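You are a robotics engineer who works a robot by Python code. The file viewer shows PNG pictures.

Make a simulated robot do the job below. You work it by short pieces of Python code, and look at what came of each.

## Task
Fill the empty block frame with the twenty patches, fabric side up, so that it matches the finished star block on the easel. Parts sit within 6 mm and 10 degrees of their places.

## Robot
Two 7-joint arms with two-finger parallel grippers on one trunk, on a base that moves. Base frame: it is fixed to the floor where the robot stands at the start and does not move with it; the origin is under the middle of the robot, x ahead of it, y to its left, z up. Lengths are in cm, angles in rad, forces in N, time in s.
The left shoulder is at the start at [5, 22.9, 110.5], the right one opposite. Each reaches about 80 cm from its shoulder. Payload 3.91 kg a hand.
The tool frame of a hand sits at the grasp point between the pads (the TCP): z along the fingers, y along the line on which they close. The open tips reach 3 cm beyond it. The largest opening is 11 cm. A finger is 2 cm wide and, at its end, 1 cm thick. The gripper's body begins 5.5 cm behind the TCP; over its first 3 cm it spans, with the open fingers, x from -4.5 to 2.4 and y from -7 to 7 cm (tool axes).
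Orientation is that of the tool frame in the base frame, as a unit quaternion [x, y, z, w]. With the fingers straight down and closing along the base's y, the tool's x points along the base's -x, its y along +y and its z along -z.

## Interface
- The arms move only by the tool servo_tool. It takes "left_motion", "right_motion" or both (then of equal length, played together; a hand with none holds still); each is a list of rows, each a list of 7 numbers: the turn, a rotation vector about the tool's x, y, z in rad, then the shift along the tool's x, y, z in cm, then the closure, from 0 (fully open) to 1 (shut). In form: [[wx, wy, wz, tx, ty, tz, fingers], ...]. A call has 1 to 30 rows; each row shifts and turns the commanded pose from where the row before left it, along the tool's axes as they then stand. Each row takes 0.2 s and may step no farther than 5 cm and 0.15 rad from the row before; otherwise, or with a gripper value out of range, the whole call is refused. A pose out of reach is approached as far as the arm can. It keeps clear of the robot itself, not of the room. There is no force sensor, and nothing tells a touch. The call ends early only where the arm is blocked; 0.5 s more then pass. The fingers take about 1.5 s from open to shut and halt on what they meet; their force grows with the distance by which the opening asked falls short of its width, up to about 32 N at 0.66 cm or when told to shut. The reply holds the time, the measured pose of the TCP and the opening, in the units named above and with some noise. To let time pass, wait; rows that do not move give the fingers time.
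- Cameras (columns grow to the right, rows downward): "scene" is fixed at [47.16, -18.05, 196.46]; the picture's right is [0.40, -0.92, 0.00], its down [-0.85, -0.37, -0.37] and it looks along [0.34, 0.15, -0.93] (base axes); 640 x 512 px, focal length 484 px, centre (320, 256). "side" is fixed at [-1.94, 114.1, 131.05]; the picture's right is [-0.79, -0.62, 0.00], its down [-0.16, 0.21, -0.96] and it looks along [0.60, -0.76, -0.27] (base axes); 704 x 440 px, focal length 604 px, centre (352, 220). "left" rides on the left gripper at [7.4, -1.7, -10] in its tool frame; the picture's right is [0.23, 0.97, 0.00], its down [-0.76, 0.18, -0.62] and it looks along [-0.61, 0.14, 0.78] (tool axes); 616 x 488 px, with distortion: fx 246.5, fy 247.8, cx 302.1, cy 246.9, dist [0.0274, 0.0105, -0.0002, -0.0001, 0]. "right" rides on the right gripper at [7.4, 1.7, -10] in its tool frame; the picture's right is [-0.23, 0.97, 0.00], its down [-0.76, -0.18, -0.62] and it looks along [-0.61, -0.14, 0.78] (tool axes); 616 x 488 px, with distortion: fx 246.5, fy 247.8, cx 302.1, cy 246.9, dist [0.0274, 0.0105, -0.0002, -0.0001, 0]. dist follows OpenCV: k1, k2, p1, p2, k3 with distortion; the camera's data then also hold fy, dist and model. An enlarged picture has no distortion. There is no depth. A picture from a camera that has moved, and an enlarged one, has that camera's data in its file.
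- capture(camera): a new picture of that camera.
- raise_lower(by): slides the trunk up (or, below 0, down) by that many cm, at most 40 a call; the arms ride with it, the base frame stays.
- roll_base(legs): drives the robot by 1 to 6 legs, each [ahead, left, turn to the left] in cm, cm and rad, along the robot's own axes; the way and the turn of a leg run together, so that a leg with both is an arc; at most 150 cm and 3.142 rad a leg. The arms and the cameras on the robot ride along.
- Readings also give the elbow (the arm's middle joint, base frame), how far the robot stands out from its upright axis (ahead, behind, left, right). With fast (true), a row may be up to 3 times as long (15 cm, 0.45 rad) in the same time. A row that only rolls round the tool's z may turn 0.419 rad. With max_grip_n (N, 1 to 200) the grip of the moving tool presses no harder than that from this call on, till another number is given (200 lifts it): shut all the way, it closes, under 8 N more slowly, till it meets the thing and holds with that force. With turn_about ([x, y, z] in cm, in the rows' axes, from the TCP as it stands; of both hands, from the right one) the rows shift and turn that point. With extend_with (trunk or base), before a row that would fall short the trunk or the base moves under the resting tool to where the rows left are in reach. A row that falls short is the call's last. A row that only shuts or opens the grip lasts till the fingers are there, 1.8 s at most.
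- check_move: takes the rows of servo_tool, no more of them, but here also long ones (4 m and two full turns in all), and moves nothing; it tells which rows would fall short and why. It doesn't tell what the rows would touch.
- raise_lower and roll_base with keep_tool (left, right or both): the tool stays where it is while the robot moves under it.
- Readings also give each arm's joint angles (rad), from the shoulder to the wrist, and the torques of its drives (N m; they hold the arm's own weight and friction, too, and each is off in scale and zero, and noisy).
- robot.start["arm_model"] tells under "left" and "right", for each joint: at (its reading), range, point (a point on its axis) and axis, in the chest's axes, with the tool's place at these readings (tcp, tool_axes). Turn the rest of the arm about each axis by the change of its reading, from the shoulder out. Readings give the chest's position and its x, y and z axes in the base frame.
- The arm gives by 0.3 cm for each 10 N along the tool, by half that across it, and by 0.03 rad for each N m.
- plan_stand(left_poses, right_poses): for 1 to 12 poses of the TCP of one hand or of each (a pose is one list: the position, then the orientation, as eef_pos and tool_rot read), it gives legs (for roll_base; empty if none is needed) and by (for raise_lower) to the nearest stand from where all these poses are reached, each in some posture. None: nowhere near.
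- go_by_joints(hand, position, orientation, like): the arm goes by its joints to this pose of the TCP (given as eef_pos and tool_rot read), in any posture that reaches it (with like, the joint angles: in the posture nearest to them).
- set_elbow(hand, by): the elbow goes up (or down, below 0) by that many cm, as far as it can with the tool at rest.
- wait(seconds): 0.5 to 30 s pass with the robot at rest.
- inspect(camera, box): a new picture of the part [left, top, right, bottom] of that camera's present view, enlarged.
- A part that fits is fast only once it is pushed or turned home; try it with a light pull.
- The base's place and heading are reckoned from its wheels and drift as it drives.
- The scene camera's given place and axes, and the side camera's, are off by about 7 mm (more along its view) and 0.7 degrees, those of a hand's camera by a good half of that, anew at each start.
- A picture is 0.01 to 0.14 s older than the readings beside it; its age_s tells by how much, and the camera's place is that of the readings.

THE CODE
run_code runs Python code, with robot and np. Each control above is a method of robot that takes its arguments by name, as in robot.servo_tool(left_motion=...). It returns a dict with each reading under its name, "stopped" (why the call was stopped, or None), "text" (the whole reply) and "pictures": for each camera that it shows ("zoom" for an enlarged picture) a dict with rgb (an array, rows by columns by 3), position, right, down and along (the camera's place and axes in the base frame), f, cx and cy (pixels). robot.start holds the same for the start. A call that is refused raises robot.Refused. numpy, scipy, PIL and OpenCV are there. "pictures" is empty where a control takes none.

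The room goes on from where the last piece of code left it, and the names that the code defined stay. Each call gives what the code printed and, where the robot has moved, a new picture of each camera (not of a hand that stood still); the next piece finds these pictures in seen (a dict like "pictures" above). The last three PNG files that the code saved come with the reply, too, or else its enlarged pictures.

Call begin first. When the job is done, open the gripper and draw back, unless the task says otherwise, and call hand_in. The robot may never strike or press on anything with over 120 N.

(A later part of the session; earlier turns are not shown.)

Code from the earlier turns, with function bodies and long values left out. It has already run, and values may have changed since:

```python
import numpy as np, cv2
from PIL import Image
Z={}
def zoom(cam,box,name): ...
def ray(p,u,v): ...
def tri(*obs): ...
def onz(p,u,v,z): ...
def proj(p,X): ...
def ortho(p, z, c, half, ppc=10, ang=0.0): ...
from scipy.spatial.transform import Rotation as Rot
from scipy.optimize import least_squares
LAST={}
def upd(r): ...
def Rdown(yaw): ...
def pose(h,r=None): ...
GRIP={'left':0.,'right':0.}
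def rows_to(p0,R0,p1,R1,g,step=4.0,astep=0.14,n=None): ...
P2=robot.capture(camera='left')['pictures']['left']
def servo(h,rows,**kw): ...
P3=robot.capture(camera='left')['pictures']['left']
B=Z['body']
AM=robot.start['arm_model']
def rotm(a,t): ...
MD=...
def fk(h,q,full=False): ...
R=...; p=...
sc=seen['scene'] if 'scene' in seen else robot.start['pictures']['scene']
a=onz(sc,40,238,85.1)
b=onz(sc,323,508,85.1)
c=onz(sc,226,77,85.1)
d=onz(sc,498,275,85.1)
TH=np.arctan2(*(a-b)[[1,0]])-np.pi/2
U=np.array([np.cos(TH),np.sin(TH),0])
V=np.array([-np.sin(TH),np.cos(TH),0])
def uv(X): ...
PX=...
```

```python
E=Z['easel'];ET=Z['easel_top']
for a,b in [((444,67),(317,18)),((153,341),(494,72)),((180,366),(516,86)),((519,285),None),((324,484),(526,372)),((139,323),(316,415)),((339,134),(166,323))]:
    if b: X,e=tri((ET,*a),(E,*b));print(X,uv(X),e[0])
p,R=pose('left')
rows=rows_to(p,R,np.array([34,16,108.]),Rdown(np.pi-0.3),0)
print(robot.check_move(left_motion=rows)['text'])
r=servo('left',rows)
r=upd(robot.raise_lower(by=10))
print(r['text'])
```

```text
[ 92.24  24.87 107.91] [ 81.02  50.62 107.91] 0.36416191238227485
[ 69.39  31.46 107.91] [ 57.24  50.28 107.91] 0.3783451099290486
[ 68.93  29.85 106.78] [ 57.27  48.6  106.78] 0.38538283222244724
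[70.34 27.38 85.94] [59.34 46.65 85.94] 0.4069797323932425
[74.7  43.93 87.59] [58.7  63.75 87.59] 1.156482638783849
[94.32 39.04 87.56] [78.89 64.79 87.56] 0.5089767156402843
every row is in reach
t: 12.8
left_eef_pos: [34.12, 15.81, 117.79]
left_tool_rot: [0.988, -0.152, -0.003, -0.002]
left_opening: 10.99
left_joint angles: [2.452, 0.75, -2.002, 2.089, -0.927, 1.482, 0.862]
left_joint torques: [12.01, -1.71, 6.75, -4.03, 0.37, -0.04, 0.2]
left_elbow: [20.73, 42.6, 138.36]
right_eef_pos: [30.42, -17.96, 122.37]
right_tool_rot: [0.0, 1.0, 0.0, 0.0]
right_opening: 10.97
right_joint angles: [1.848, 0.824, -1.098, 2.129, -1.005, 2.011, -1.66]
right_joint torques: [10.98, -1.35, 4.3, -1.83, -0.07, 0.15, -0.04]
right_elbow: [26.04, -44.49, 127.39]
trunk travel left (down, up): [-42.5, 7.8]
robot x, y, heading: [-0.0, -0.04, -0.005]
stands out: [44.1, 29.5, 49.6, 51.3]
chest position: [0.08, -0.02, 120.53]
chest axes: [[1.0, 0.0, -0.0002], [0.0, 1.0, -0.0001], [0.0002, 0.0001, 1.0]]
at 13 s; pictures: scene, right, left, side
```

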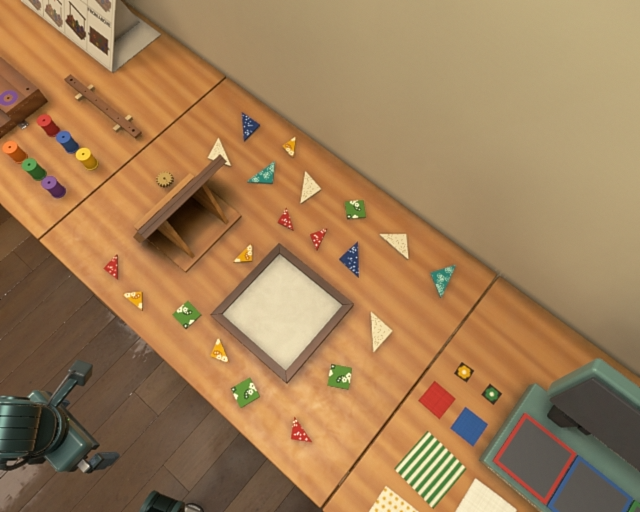

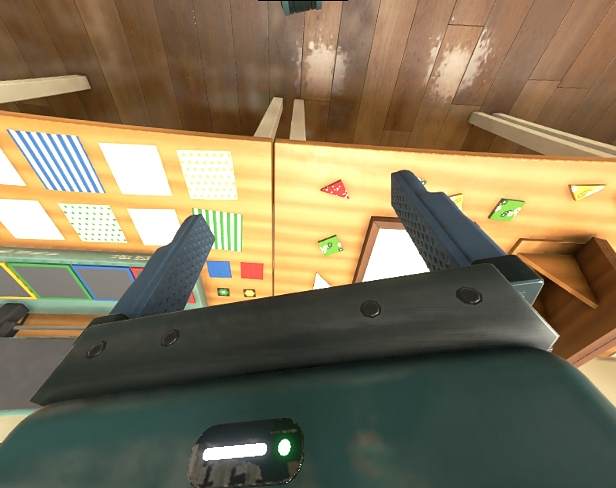

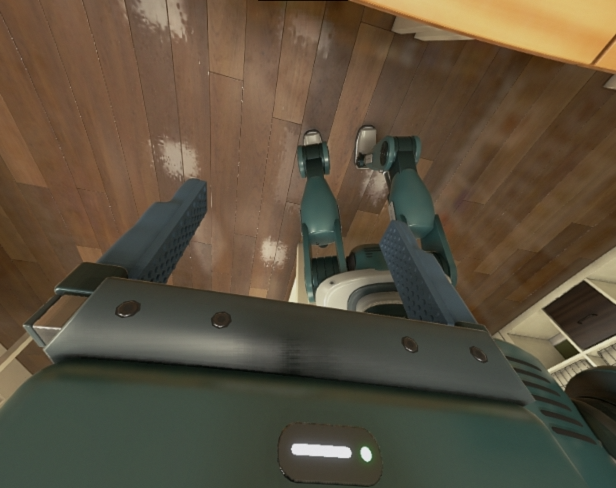

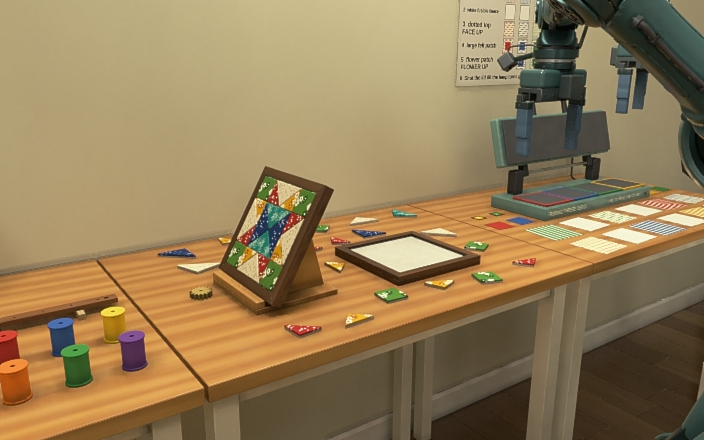

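```python
def base_uv():
    x,y,h=LAST['robot x, y, heading'];X=uv(np.array([x,y,0]));return X[0],X[1],h-TH
def drive_to(u,v,dh=0):
    x,y,h=LAST['robot x, y, heading']
    d=u*U+v*V-np.array([x,y,0])
    a=d[0]*np.cos(h)+d[1]*np.sin(h);l=-d[0]*np.sin(h)+d[1]*np.cos(h)
    legs=[[float(a),float(l),0.]]
    t=TH+dh-h
    if abs(t)>0.02: legs.append([0.,0.,float(t)])
    r=upd(robot.roll_base(legs=legs));print(r['stopped'],base_uv());return r
r=drive_to(10,14)
r=drive_to(22,25)
print(r['text'])
```

```text
None (np.float64(9.673608024645102), np.float64(14.113362738395193), np.float64(0.008089251406344589))
None (np.float64(21.63276889620277), np.float64(24.489902202407468), np.float64(0.00908925140634459))
t: 17.7
left_eef_pos: [65.13, 23.15, 117.85]
left_tool_rot: [0.957, -0.29, -0.002, -0.003]
left_opening: 10.99
left_joint angles: [2.454, 0.75, -2.0, 2.087, -0.925, 1.484, 0.862]
left_joint torques: [11.24, -2.42, 6.4, -4.02, 0.3, -0.12, 0.22]
left_elbow: [59.89, 52.47, 138.93]
right_eef_pos: [52.17, -8.37, 122.36]
right_tool_rot: [0.142, 0.99, 0.0, 0.0]
right_opening: 10.97
right_joint angles: [1.85, 0.824, -1.096, 2.128, -1.004, 2.011, -1.66]
right_joint torques: [9.95, -0.59, 3.67, -1.44, -0.2, 0.06, -0.06]
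right_elbow: [40.65, -32.59, 127.49]
trunk travel left (down, up): [-42.5, 7.8]
robot x, y, heading: [27.82, 17.14, -0.286]
stands out: [44.1, 29.5, 49.6, 51.3]
chest position: [28.08, 17.58, 120.48]
chest axes: [[0.9598, -0.2808, -0.0003], [0.2808, 0.9598, -0.0002], [0.0004, 0.0001, 1.0]]
at 18 s; pictures: scene, right, left, side
```

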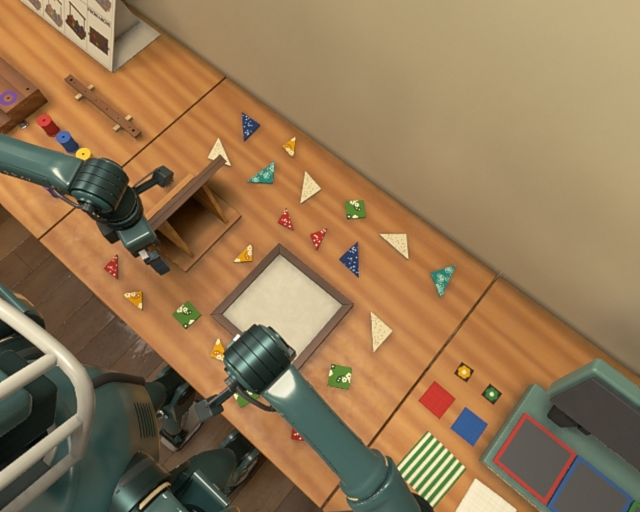

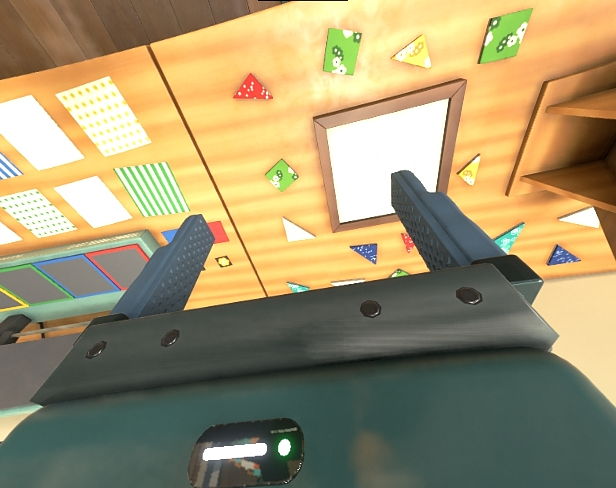

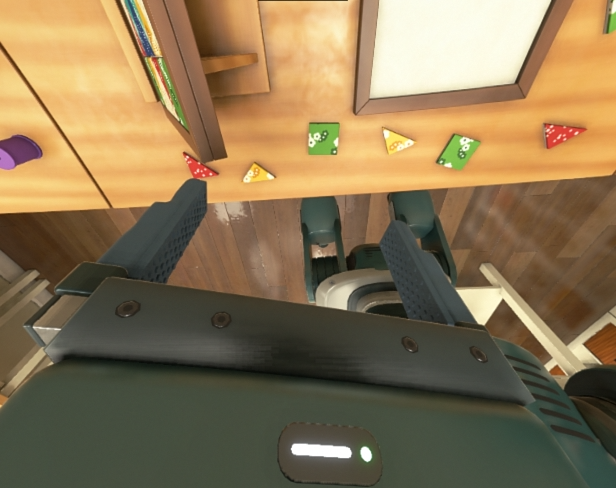

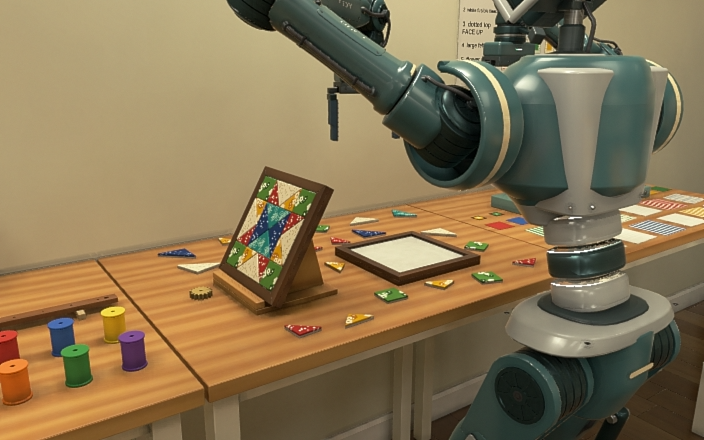

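```python
ZH=np.array([0,0,1.])
def W(u,v,z): return u*U+v*V+z*ZH
def wrap(a): return (a+np.pi)%(2*np.pi)-np.pi
def yaw_of(R):
    y=R[:,1]; x=-R[:,0]
    return np.arctan2(x[1]-y[0],x[0]+y[1])
def uyaw(h):
    # unwrapped yaw relative to the table, branch from joint 7
    p,R=pose(h);y=yaw_of(R)-TH;q7=LAST[h+'_joint angles'][6]
    g=2.4+q7 if h=='left' else -2.2-q7
    return g+wrap(y-g)
def Rof(yaw,tilt=(0,0)):
    return Rot.from_rotvec(tilt[0]*U+tilt[1]*V).as_matrix()@Rdown(TH+yaw)
def tilt_of(R,yaw):
    rv=Rot.from_matrix(R@Rdown(TH+yaw).T).as_rotvec();return rv
def path_rows(h,wps,g=None,step=4.0,astep=0.13):
    # wps: list of (pos, yaw, tilt)
    g=GRIP[h] if g is None else g
    p,R=pose(h);y=uyaw(h);tv=tilt_of(R,y);rows=[]
    for wp in wps:
        p1=np.array(wp[0],float);y1=y if wp[1] is None else wp[1];t=wp[2] if len(wp)>2 else (0,0)
        tv1=t[0]*U+t[1]*V
        n=max(1,int(np.ceil(np.linalg.norm(p1-p)/step)),int(np.ceil((abs(y1-y)+np.linalg.norm(tv1-tv))/astep)))
        pc,Rc=p,R
        for i in range(1,n+1):
            s=i/n;pn=p+(p1-p)*s;Rn=Rot.from_rotvec(tv+(tv1-tv)*s).as_matrix()@Rdown(TH+y+(y1-y)*s)
            rows.append([*map(float,Rot.from_matrix(Rc.T@Rn).as_rotvec()),*map(float,Rc.T@(pn-pc)),float(g)]);pc,Rc=pn,Rn
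        p,R,y,tv=p1,Rc,y1,tv1
    return rows
def chk(h,rows):
    # merge rows so that at most 30 are checked
    k=int(np.ceil(len(rows)/30));out=[]
    for i in range(0,len(rows),k):
        R=np.eye(3);t=np.zeros(3)
        for r in rows[i:i+k]: t=t+R@np.array(r[3:6]);R=R@Rot.from_rotvec(r[:3]).as_matrix()
        out.append([*map(float,Rot.from_matrix(R).as_rotvec()),*map(float,t),r[6]])
    return robot.check_move(**{h+'_motion':out})['text']
def go(h,*wps,check=True,**kw):
    rows=path_rows(h,wps,**kw)
    if check:
        t=chk(h,rows)
        if 'every row' not in t: raise RuntimeError(t)
    r=servo(h,rows)
    if r.get('bad'): raise RuntimeError('move fell short')
    return r
def st(h):
    p,R=pose(h);y=uyaw(h);print(h,'uvz',uv(p),'yaw %.4f'%y,'tilt mrad',1000*uv(tilt_of(R,y))[:2],'open',LAST[h+'_opening'],'q',np.array(LAST[h+'_joint angles']),'elb',uv(np.array(LAST[h+'_elbow'])),'chest z',LAST['chest position'][2])
st('left');st('right')
go('right',(W(62,5,112),-1.5),(W(64.8,3,96),-1.5))
st('right')
def look(h,X,half,name=None):
    c=robot.capture(camera=h)['pictures'][h]
    P=np.array([X+a*half*U+b*half*V for a in(-1,1) for b in(-1,1)])
    px=proj(c,P);lo=np.maximum(px.min(0),0);hi=np.minimum(px.max(0),[616,488])
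    p=robot.inspect(camera=h,box=[int(lo[0]),int(lo[1]),int(hi[0]),int(hi[1])])['pictures']['zoom'];p['hand']=h
    if name: Image.fromarray(p['rgb']).save(name+'.png');Z[name]=p
    return p
p=look('right',W(64.8,2.85,85.7),4,'a')
print({k:v for k,v in p.items() if k!='rgb'})
```

```text
left uvz [ 55.58  41.09 117.85] yaw 2.8482 tilt mrad [6.   4.01] open 10.99 q [ 2.45  0.75 -2.    2.09 -0.93  1.48  0.86] elb [ 42.04  67.62 138.93] chest z 120.48
right uvz [ 52.35   7.16 122.36] yaw 0.0102 tilt mrad [0. 0.] open 10.97 q [ 1.85  0.82 -1.1   2.13 -1.    2.01 -1.66] elb [ 48.37 -19.36 127.49] chest z 120.48
right uvz [64.71  3.01 95.91] yaw -1.5011 tilt mrad [ 1.65 -1.13] open 10.97 q [ 1.59  0.92 -1.78  1.93 -1.62  1.39 -0.62] elb [ 47.89 -21.22 120.55] chest z 120.47
{'position': array([ 66.  ,  -9.04, 105.98]), 'right': array([ 0.9 , -0.44, -0.  ]), 'down': array([-0.34, -0.7 ,  0.62]), 'along': array([-0.27, -0.56, -0.78]), 'f': 1102.2, 'cx': 321.7, 'cy': 629.1, 'age_s': 0.025, 'hand': 'right'}
at 22 s; pictures: scene, right, side, a.png
```

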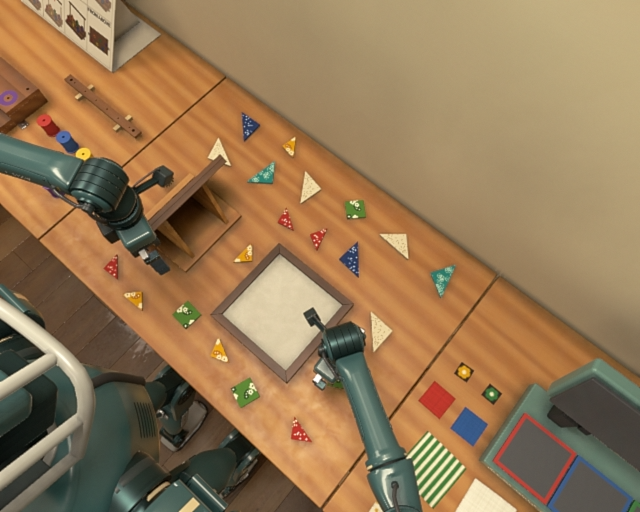

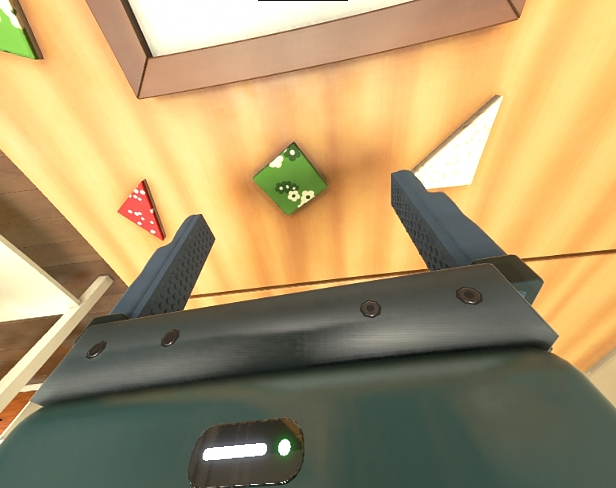

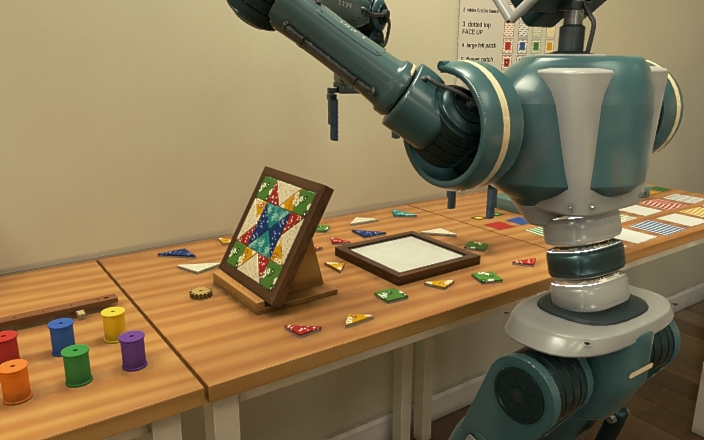

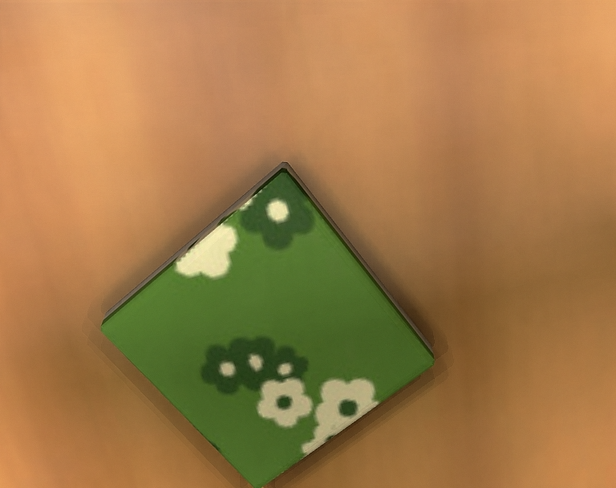

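```python
PP={k:onz(sc,*v,85.7) for k,v in PX.items()}
def finger_mask_pts(c,h,P):
    # True where world points P are hidden by the hand (or outside the picture)
    p,R=pose(h);o=R.T@(np.array(c['position'])-p);Q=(np.atleast_2d(P)-p)@R
    w=LAST[h+'_opening']/2
    boxes=[([-1.25,w-.1,-6],[1.25,w+1.2,3.1]),([-1.25,-w-1.2,-6],[1.25,-w+.1,3.1]),([-1.3,w,-6],[1.3,w+1.7,0.6]),([-1.3,-w-1.7,-6],[1.3,-w,0.6]),([-4.5,-8,-14],[2.7,8,-5.2])]
    D=Q-o;hid=np.zeros(len(Q),bool)
    D=np.where(np.abs(D)<1e-9,1e-9,D)
    for lo,hi in boxes:
        t1=(np.array(lo)-o)/D;t2=(np.array(hi)-o)/D
        tn=np.minimum(t1,t2).max(1);tf=np.maximum(t1,t2).min(1)
        hid|=(tn<tf)&(tf>0)&(tn<1)
    px=proj(c,P);H_,W_=c['rgb'].shape[:2]
    hid|=(px[:,0]<3)|(px[:,0]>W_-3)|(px[:,1]<3)|(px[:,1]>H_-3)|(((np.atleast_2d(P)-c['position'])@c['along'])<1)
    return hid
CAL={'left':[],'right':[]}
def calview(h,names):
    c=robot.capture(camera=h)['pictures'][h];d={}
    for k in names:
        X=PP[k];P=np.array([X+a*2.5*U+b*2.5*V for a in(-1,0,1) for b in(-1,0,1)])
        if finger_mask_pts(c,h,P).any() or np.linalg.norm(X-c['position'])>42: continue
        d[k]=look(h,X,5)
    CAL[h].append(dict(views=d,pose=pose(h),q=LAST[h+'_joint angles'],cam=c));return list(d)
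NM=['g4','g3','r4','y3','g2','y2','b2','r2','r1']
print(calview('right',NM))
for u,v,z,y,t in [(64,3,91,-1.5,(0,0)),(62,5,104,-1.5,(0,0)),(60,3,98,-2.4,(0,0)),(56,6,104,-3.1,(0,0)),(64,3,92,-3.1,(0,0)),(60,8,100,-4.0,(0,0)),(60,10,104,-4.7,(0,0)),(65,3,92,-4.7,(0,0)),(58,10,100,-3.1,(0,-0.35)),(58,10,100,-1.6,(0.35,0)),(56,10,100,-0.7,(0,0)),(58,12,104,0.,(0,0)),(65,3,92,0.,(0,0)),(54,16,98,-1.2,(-0.3,0))]:
    try: go('right',(W(u,v,z),y,t))
    except RuntimeError as e: print(e);continue
    print(u,v,z,y,calview('right',NM))
st('right')
```

```text
['g4', 'r4']
64 3 91 -1.5 ['g4']
62 5 104 -1.5 ['g4', 'r4']
60 3 98 -2.4 ['g4', 'g3', 'r4']
56 6 104 -3.1 ['r4', 'y3']
64 3 92 -3.1 ['g4']
60 8 100 -4.0 []
60 10 104 -4.7 ['g4', 'y3']
65 3 92 -4.7 ['g4']
58 10 100 -3.1 ['g4', 'g2']
58 10 100 -1.6 ['g3']
56 10 100 -0.7 ['g4', 'r4']
58 12 104 0.0 ['g4', 'r4']
65 3 92 0.0 ['g4']
54 16 98 -1.2 ['g3', 'r4']
right uvz [53.83 15.94 98.  ] yaw -1.2027 tilt mrad [-305.24   -3.  ] open 10.97 q [ 1.69  0.38 -1.83  2.12 -1.54  1.63 -0.21] elb [ 56.65  -7.22 123.2 ] chest z 120.41
at 51 s; pictures: scene, right, side, 139_zoom.png, 144_zoom.png, 146_zoom.png
```

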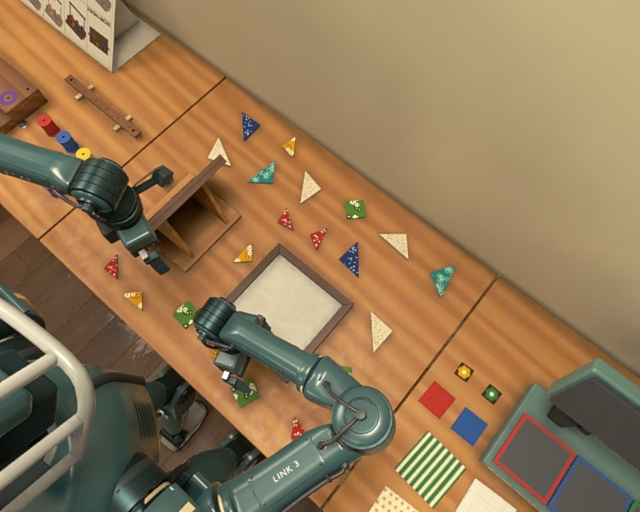

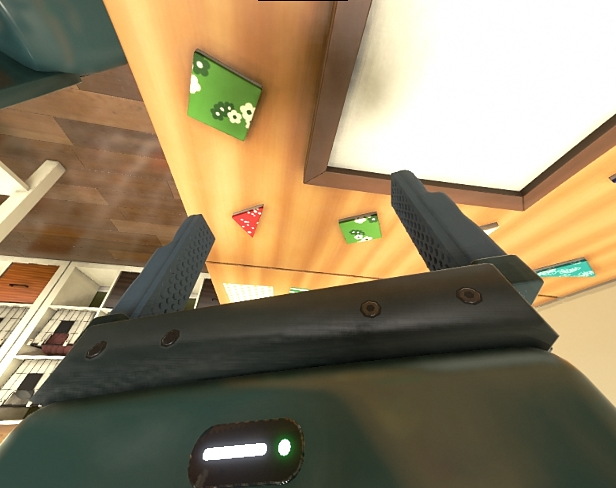

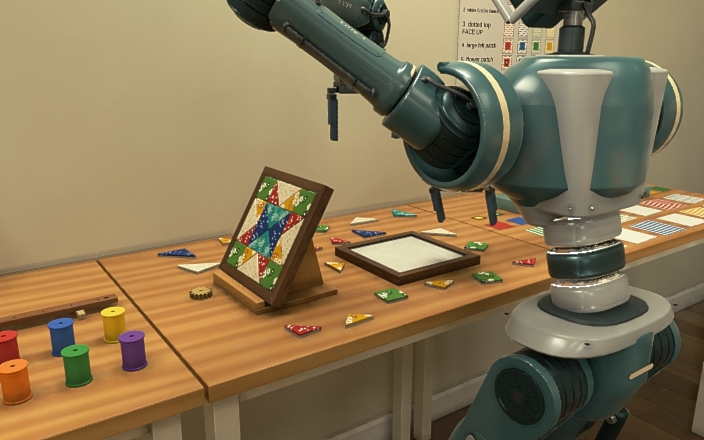

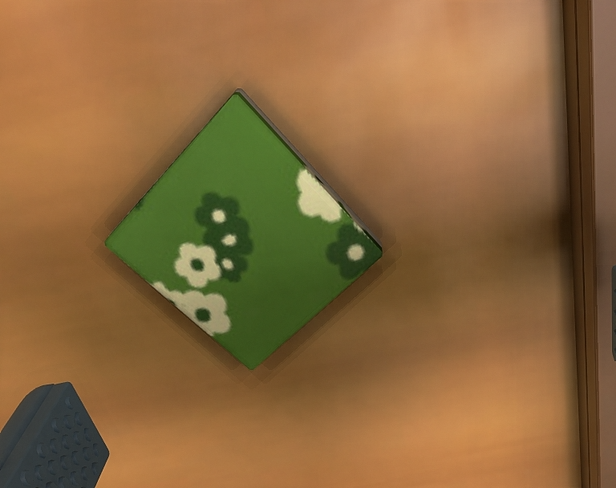

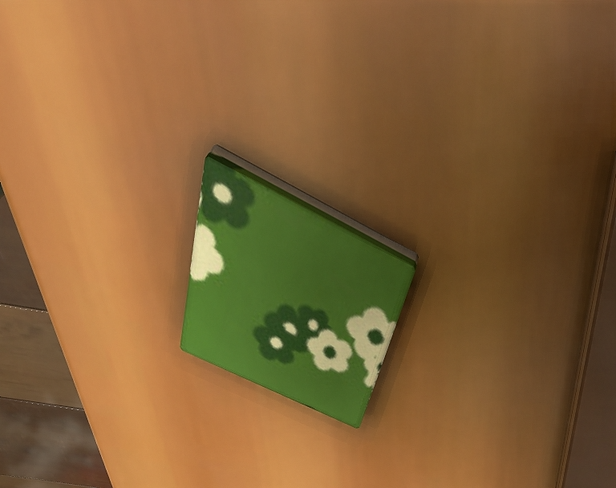

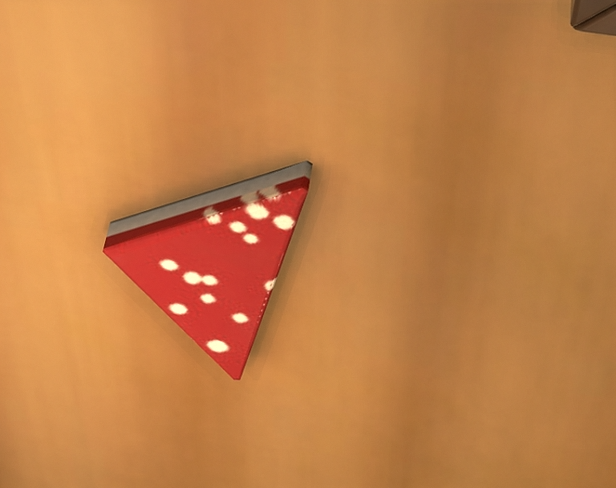

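```python
def colmask(im,t):
    hsv=cv2.cvtColor(cv2.GaussianBlur(im,(0,0),1),cv2.COLOR_RGB2HSV);h,s,v=[hsv[...,i].astype(int) for i in range(3)]
    if t=='g': m=(h>33)&(h<70)&(s>80)&(v>25)
    elif t=='r': m=((h<5)|(h>170))&(s>130)&(v>40)
    elif t=='b': m=(h>100)&(h<128)&(s>90)&(v>25)
    elif t=='t': m=(h>70)&(h<98)&(s>70)&(v>30)
    elif t=='y': m=(h>15)&(h<28)&(s>190)&(v>90)
    elif t=='c': m=(h>14)&(h<35)&(s<95)&(v>110)
    return m.astype(np.uint8)
def blob(im,t,ppc):
    m=colmask(im,t);m=cv2.morphologyEx(m,cv2.MORPH_OPEN,np.ones((3,3)));k=int(ppc*.25)|1;m=cv2.morphologyEx(m,cv2.MORPH_CLOSE,np.ones((k,k)))
    n,lab,stt,cen=cv2.connectedComponentsWithStats(m)
    c0=np.array(m.shape[::-1])/2
    sc_=[stt[i,4]/(1+(np.linalg.norm(cen[i]-c0)/ppc/3)**4) for i in range(1,n)]
    i=1+int(np.argmax(sc_));pts=np.argwhere(lab==i)[:,::-1].astype(np.int32)
    hull=cv2.convexHull(pts);out=np.zeros_like(m);cv2.fillConvexPoly(out,hull,1);return out,hull[:,0]
def gray(im): return cv2.cvtColor(im,cv2.COLOR_RGB2GRAY).astype(np.float32)
def px2w(pts,c,half,ppc,z,ang=0.):
    pts=np.atleast_2d(pts);a=half-(pts[:,1]+.5)/ppc;b=half-(pts[:,0]+.5)/ppc
    return np.stack([c[0]+a*np.cos(ang)-b*np.sin(ang),c[1]+a*np.sin(ang)+b*np.cos(ang),np.full(len(a),z)],1)
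def build_obs(h):
    obs=[];ppc=50;half=5.5;npt=0
    for k in PP:
        vs=[(i,c['views'][k]) for i,c in enumerate(CAL[h]) if k in c['views']]
        if len(vs)<3 or k[0] not in 'grbt': continue
        i0,ref=min(vs,key=lambda a:np.linalg.norm(a[1]['position']-PP[k]))
        im0=ortho(ref,85.7,PP[k],half,ppc);m0,_=blob(im0,k[0],ppc);me=cv2.erode(m0,np.ones((21,21)))
        c0=np.argwhere(m0).mean(0)[::-1];g0=gray(im0)
        feats=cv2.goodFeaturesToTrack(g0,6,0.05,25,mask=me)[:,0]
        for i,p in vs:
            im=ortho(p,85.7,PP[k],half,ppc);m,_=blob(im,k[0],ppc);c1=np.argwhere(m).mean(0)[::-1]
            Wm=np.float32([[1,0,(c0-c1)[0]],[0,1,(c0-c1)[1]]])
            try:
                for s in(6,2,1):
                    cc,Wm=cv2.findTransformECC(cv2.GaussianBlur(gray(im),(0,0),s),cv2.GaussianBlur(g0,(0,0),s),Wm,cv2.MOTION_AFFINE if s<6 else cv2.MOTION_EUCLIDEAN,(3,100,1e-6),me,1)
            except cv2.error as e: print(k,i,'fail');continue
            if cc<0.9: print(k,i,'low',cc);continue
            Wi=cv2.invertAffineTransform(Wm);q=feats@Wi[:,:2].T+Wi[:,2]
            pix=proj(p,px2w(q,PP[k],half,ppc,85.7))
            for j,x in enumerate(pix): obs.append((i,npt+j,k,(x[0]-p['cx'])/p['f'],(x[1]-p['cy'])/p['f']))
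        npt+=len(feats)
    return obs,npt
def camRT(p): return np.array([p['right'],p['down'],p['along']]).T,np.array(p['position'],float)
def calibrate(h):
    obs,npt=build_obs(h);nv=len(CAL[h])
    vi=np.array([o[0] for o in obs]);pi=np.array([o[1] for o in obs]);xy=np.array([o[3:] for o in obs])
    P0=np.zeros((npt,2))
    for o in obs: P0[o[1]]=PP[o[2]][:2]
    Rs=np.array([Rot.from_matrix(camRT(c['cam'])[0]).as_matrix() for c in CAL[h]]);ts=np.array([camRT(c['cam'])[1] for c in CAL[h]])
    def res(x):
        dR=Rot.from_rotvec(x[:3]).as_matrix();dt=x[3:6];z=x[6];P=np.c_[x[7:7+2*npt].reshape(-1,2),np.full(npt,z)];e=x[7+2*npt:].reshape(nv,6)
        Rv=Rot.from_rotvec(e[:,:3]).as_matrix()@Rs;tv=ts+e[:,3:]+Rv@dt;Rv=Rv@dR
        c=np.einsum('nji,nj->ni',Rv[vi],P[pi]-tv[vi])
        return np.r_[((c[:,:2]/c[:,2:]-xy)/0.0004).ravel(),(e[:,:3]/0.0015).ravel(),(e[:,3:]/0.04).ravel()]
    s=least_squares(res,np.r_[np.zeros(6),85.7,P0.ravel(),np.zeros(6*nv)],x_scale='jac')
    x=s.x;cov=np.linalg.pinv(s.jac.T@s.jac)
    print('rot mrad',x[:3]*1000,'dt',x[3:6],'z',x[6],'sd',np.sqrt(np.diag(cov))[:7]*[1000,1000,1000,1,1,1,1],'rms img',np.sqrt(np.mean(s.fun[:2*len(obs)]**2)))
    e=x[7+2*npt:].reshape(nv,6);print(np.c_[e[:,:3]*1000,e[:,3:]*10])
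    return Rot.from_rotvec(x[:3]).as_matrix(),x[3:6],x[6]
HE={}
HE['right']=calibrate('right')
Image.fromarray(np.zeros((8,8,3),np.uint8)).save('n.png')
```

```text
g4 7 low 0.8646897597610553
rot mrad [-2.49  6.92  0.94] dt [0.31 0.07 0.01] z 84.76456304247576 sd [1.13 1.72 2.16 0.03 0.07 0.09 0.1 ] rms img 0.20740287906804894
[[-1.34 -1.67  0.95 -0.11 -0.58 -0.63]
 [ 0.75  0.96 -0.2  -0.44  0.26 -0.01]
 [-1.06  0.34 -0.19 -0.   -0.29  0.11]
 [ 0.11 -1.33  0.36  0.55  0.08  0.14]
 [ 0.42  0.28 -0.22 -0.08  0.1   0.01]
 [-2.1  -0.19 -0.16  0.13 -0.75  0.14]
 [ 0.   -0.    0.   -0.   -0.    0.  ]
 [ 0.   -0.    0.    0.   -0.    0.  ]
 [ 1.51 -0.46  0.7   0.09  0.43  0.5 ]
 [ 0.83  0.13  0.05 -0.02  0.07 -0.3 ]
 [ 0.83  0.59 -0.75 -0.13  0.22  0.1 ]
 [ 1.9   1.53 -0.84 -0.41  0.53 -0.01]
 [-0.94  0.45  0.14  0.09 -0.5  -0.41]
 [ 0.41 -0.63  0.78  0.24  0.25  0.09]
 [-0.93  0.72 -0.27  0.09  0.16  0.26]]
at 51 s; pictures: n.png
```

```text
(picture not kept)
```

```python
def cor(p,h=None):
    h=h or p['hand']
    if p.get('cor'): return p
    q=dict(p);R,t=camRT(p);R=Rot.from_matrix(R).as_matrix();dR,dt=HE[h][:2]
    q['position']=t+R@dt;R=R@dR;q['right'],q['down'],q['along']=R.T;q['cor']=True;q['hand']=h;return q
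ZT=84.76
ims=[]
for i in (1,5,9,13):
    p=cor(CAL['right'][i]['views']['g4'])
    im=ortho(p,ZT,PP['g4'],5.5,40,TH);m,hull=blob(im,'g',40);rc=cv2.minAreaRect(hull);print(uv(px2w(np.array(rc[0]),PP['g4'],5.5,40,ZT,TH)[0]),np.array(rc[1])/40,rc[2]);ims.append(im)
Image.fromarray(np.vstack([np.hstack(ims[:2]),np.hstack(ims[2:])])).save('a.png')
go('right',(W(58,8,96),-1.5))
p,R=pose('right');w=LAST['right_opening']/2
out=[]
for s in(-1,1):
    c=cor(robot.capture(camera='right')['pictures']['right'],'right')
    px=proj(c,p+R@np.array([0,s*(w+.3),2.5]))[0]
    z=cor(robot.inspect(camera='right',box=[int(px[0]-50),int(px[1]-40),int(px[0]+50),int(px[1]+40)])['pictures']['zoom'],'right')
    im=np.clip(z['rgb']*1.6,0,255).astype(np.uint8)
    for a,b in [((1,w,3),(-1,w,3)),((1,w,3),(1,w,0)),((-1,w,3),(-1,w,0)),((1,w,3),(1,w+1,3))]:
        q=proj(z,[p+R@(np.array(a)*[1,s,1]),p+R@(np.array(b)*[1,s,1])])
        cv2.line(im,tuple(np.round(q[0]-.5).astype(int)),tuple(np.round(q[1]-.5).astype(int)),(255,0,0),1)
    out.append(im)
Image.fromarray(np.hstack(out)).save('b.png')
```

```text
[63.79  1.13 84.76] [4.92 4.96] 60.2551155090332
[63.74  1.15 84.76] [4.93 4.88] 60.36162185668945
[63.69  1.05 84.76] [4.88 4.94] 60.34527587890625
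[63.61  1.05 84.76] [4.9  4.95] 60.44632339477539
at 52 s; pictures: scene, right, side, a.png, b.png
```

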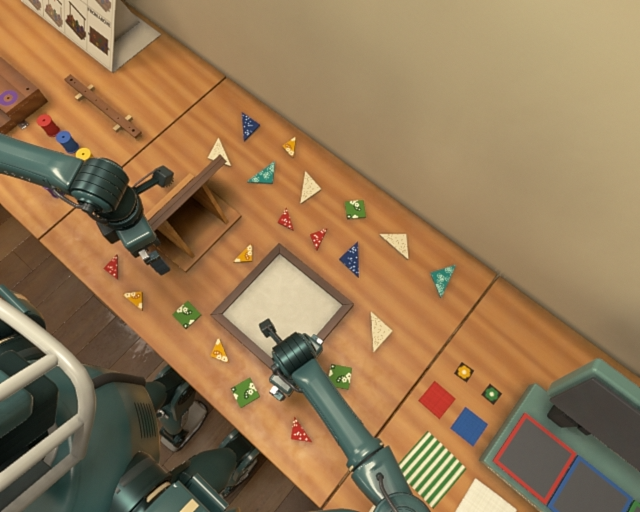

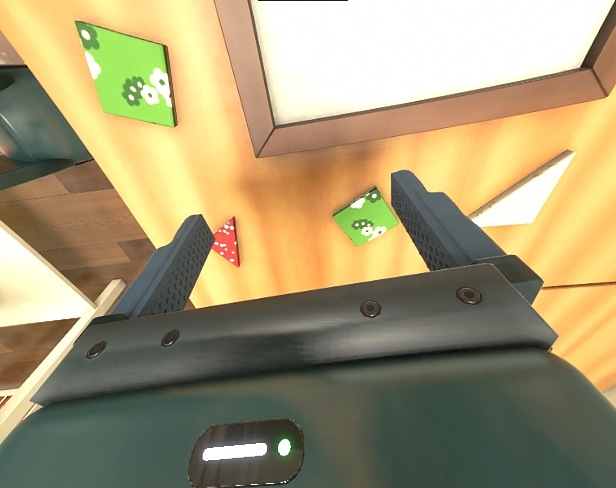

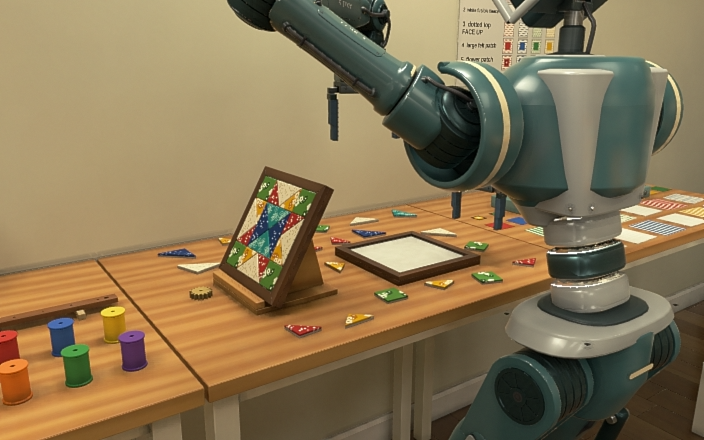

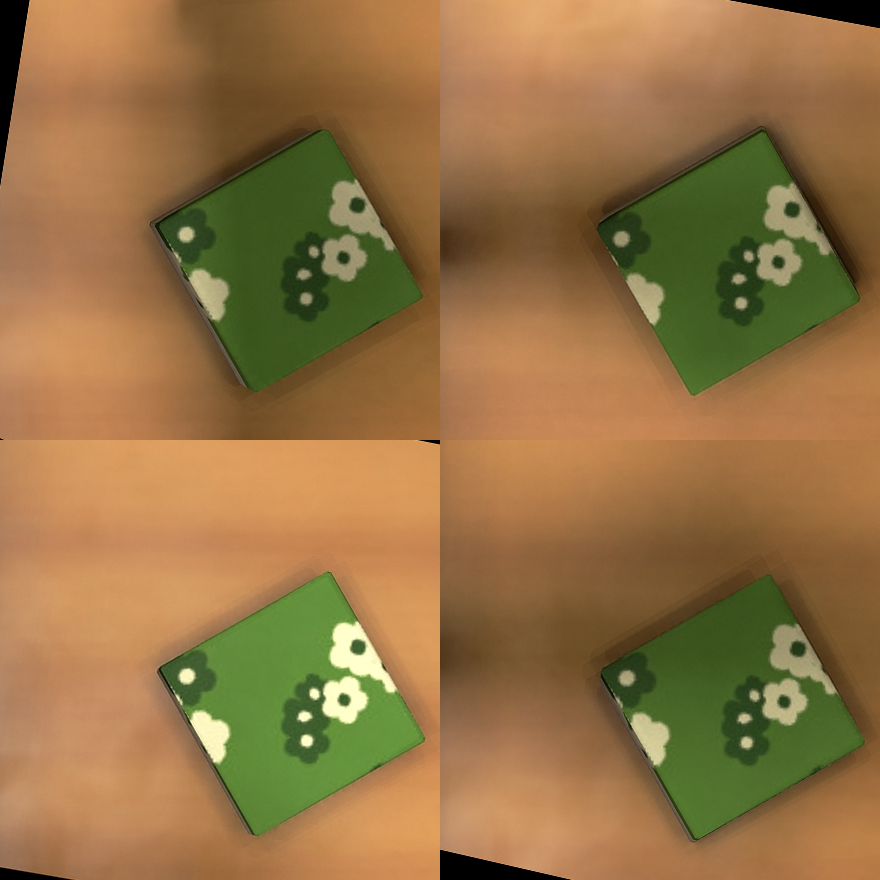

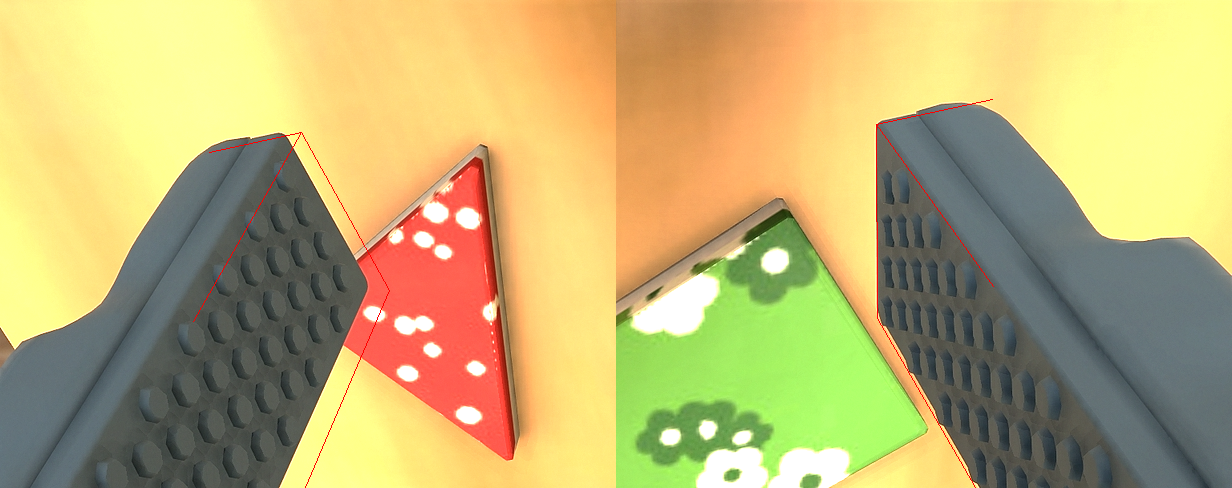

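```python
FV=[]
def lookbox(h,P,pad=0):
    c=robot.capture(camera=h)['pictures'][h]
    px=proj(cor(c,h),P);lo=np.maximum(px.min(0)-pad,0);hi=np.minimum(px.max(0)+pad,[616,488])
    p=robot.inspect(camera=h,box=[int(lo[0]),int(lo[1]),int(hi[0]),int(hi[1])])['pictures']['zoom'];p['hand']=h
    return cor(p)
def sq(X,half): return np.array([X+a*half*U+b*half*V for a in(-1,1) for b in(-1,1)])
FC=W(66.3,21.1,85.9)
for u,v,z,y in [(66.3,20,110,-1.57),(64,21,110,-3.14)]:
    go('right',(W(u,v,z),y))
    FV.append(lookbox('right',sq(FC,13)))
    FV.append([lookbox('right',sq(FC+a*10.5*U+b*10.5*V,3)) for a in(1,-1) for b in (1,-1)])
Image.fromarray(np.hstack([ortho(FV[0],85.9,FC,14,20,TH),ortho(FV[2],85.9,FC,14,20,TH)])).save('a.png')
Image.fromarray(np.vstack([np.hstack([ortho(p,85.9,FC+a*10*U+b*10*V,2.5,60,TH) for p,(a,b) in zip(FV[i],[(1,1),(1,-1),(-1,1),(-1,-1)])]) for i in(1,3)])).save('b.png')
```

```text
Traceback (most recent call last):
  File "code20", line 12, in <module>
    FV.append([lookbox('right',sq(FC+a*10.5*U+b*10.5*V,3)) for a in(1,-1) for b in (1,-1)])
               ~~~~~~~^^^^^^^^^^^^^^^^^^^^^^^^^^^^^^^^^^^^
  File "code20", line 5, in lookbox
    p=robot.inspect(camera=h,box=[int(lo[0]),int(lo[1]),int(hi[0]),int(hi[1])])['pictures']['zoom'];p['hand']=h
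      ~~~~~~~~~~~~~^^^^^^^^^^^^^^^^^^^^^^^^^^^^^^^^^^^^^^^^^^^^^^^^^^^^^^^^^^^^
Refused: -8 is not a number from 0 to 488
at 57 s; pictures: scene, right, side, 166_zoom.png, 170_zoom.png, 172_zoom.png
```

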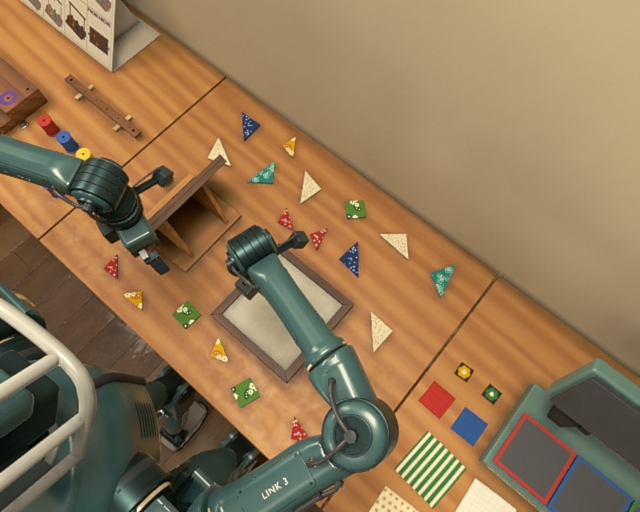

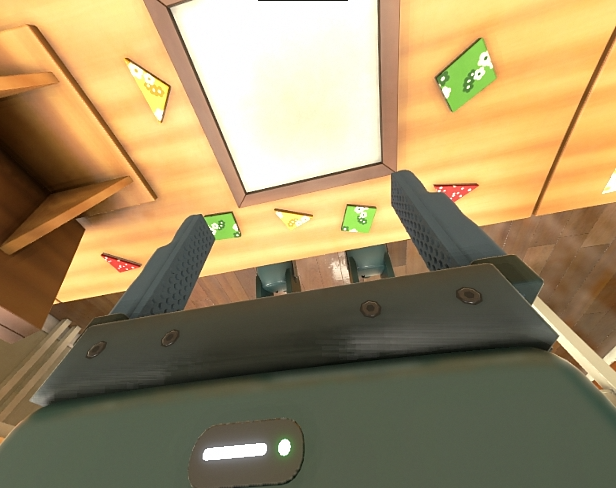

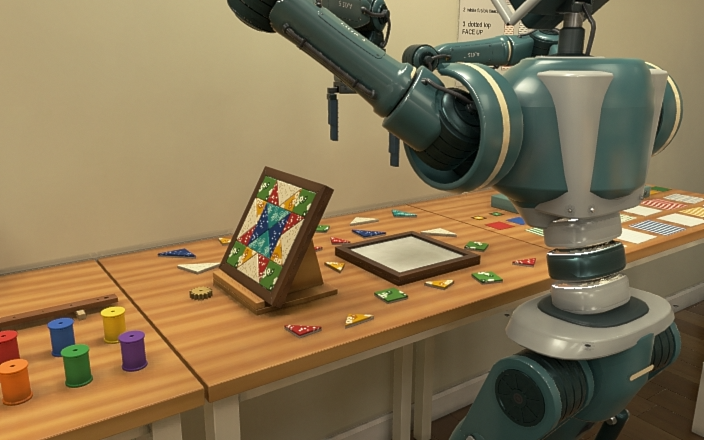

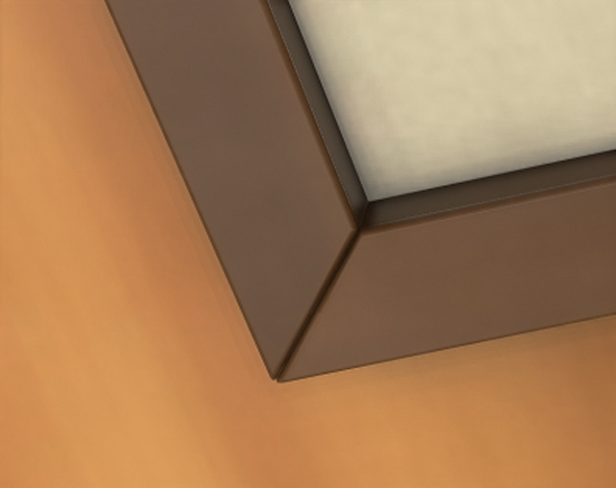

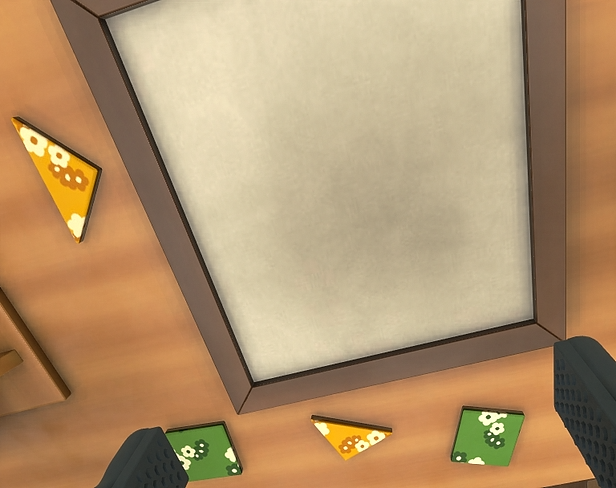

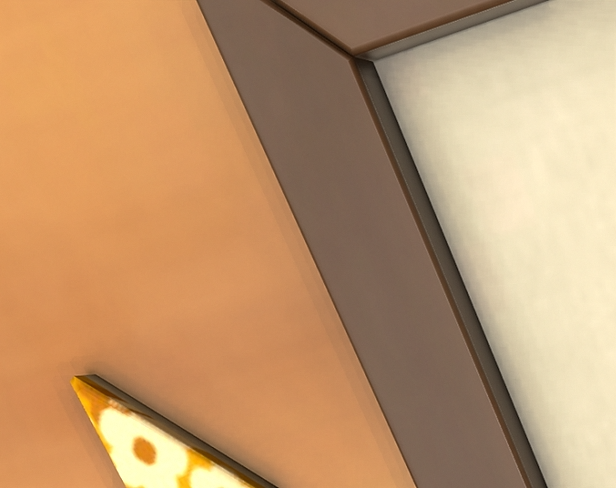

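```python
def lookbox(h,P,pad=0):
    c=robot.capture(camera=h)['pictures'][h]
    px=proj(cor(c,h),P);lo=np.clip(px.min(0)-pad,0,[606,478]);hi=np.clip(px.max(0)+pad,lo+10,[616,488])
    p=robot.inspect(camera=h,box=[int(lo[0]),int(lo[1]),int(hi[0]),int(hi[1])])['pictures']['zoom'];p['hand']=h
    p=cor(p);p['tool']=pose(h);p['open']=LAST[h+'_opening'];return p
def hidden(p,P,marg=0.2):
    t,R=p['tool'];o=R.T@(np.array(p['position'])-t);Q=(np.atleast_2d(P)-t)@R
    w=p['open']/2;m=marg
    boxes=[([-1-m,w-m,-6],[1+m,w+1.1+m,3+m/2]),([-1-m,-w-1.1-m,-6],[1+m,-w+m,3+m/2]),([-1.1-m,w,-6],[1.1+m,w+1.7+m,0.9]),([-1.1-m,-w-1.7-m,-6],[1.1+m,-w,0.9]),([-4.5,-8,-14],[2.7,8,-5.2]),([-1.6,w-.2,-6],[1.6,w+2.4,-3.6]),([-1.6,-w-2.4,-6],[1.6,-w+.2,-3.6])]
    D=Q-o;hid=np.zeros(len(Q),bool);D=np.where(np.abs(D)<1e-9,1e-9,D)
    for lo,hi in boxes:
        t1=(np.array(lo)-o)/D;t2=(np.array(hi)-o)/D
        tn=np.minimum(t1,t2).max(1);tf=np.maximum(t1,t2).min(1)
        hid|=(tn<tf)&(tf>0)&(tn<1)
    px=proj(p,P);H_,W_=p['rgb'].shape[:2]
    hid|=(px[:,0]<4)|(px[:,0]>W_-4)|(px[:,1]<4)|(px[:,1]>H_-4)|(((np.atleast_2d(P)-p['position'])@p['along'])<1)
    return hid
FV=[]
for y in (-3.14,-4.6,-1.57,-0.1):
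    R=Rof(y);X=FC+R[:,0]*4;X[2]=108
    try: go('right',(X,y))
    except RuntimeError as e: print(e);continue
    FV.append([lookbox('right',sq(FC,12.5))]+[lookbox('right',sq(FC+a*6*U+b*6*V,6.5)) for a in(1,-1) for b in (1,-1)])
Image.fromarray(np.vstack([np.hstack([ortho(FV[i][0],85.2,FC,14,15,TH) for i in ii]) for ii in ((0,1),(2,-1))])).save('a.png')
```

```text
at 69 s; pictures: scene, right, side, a.png
```

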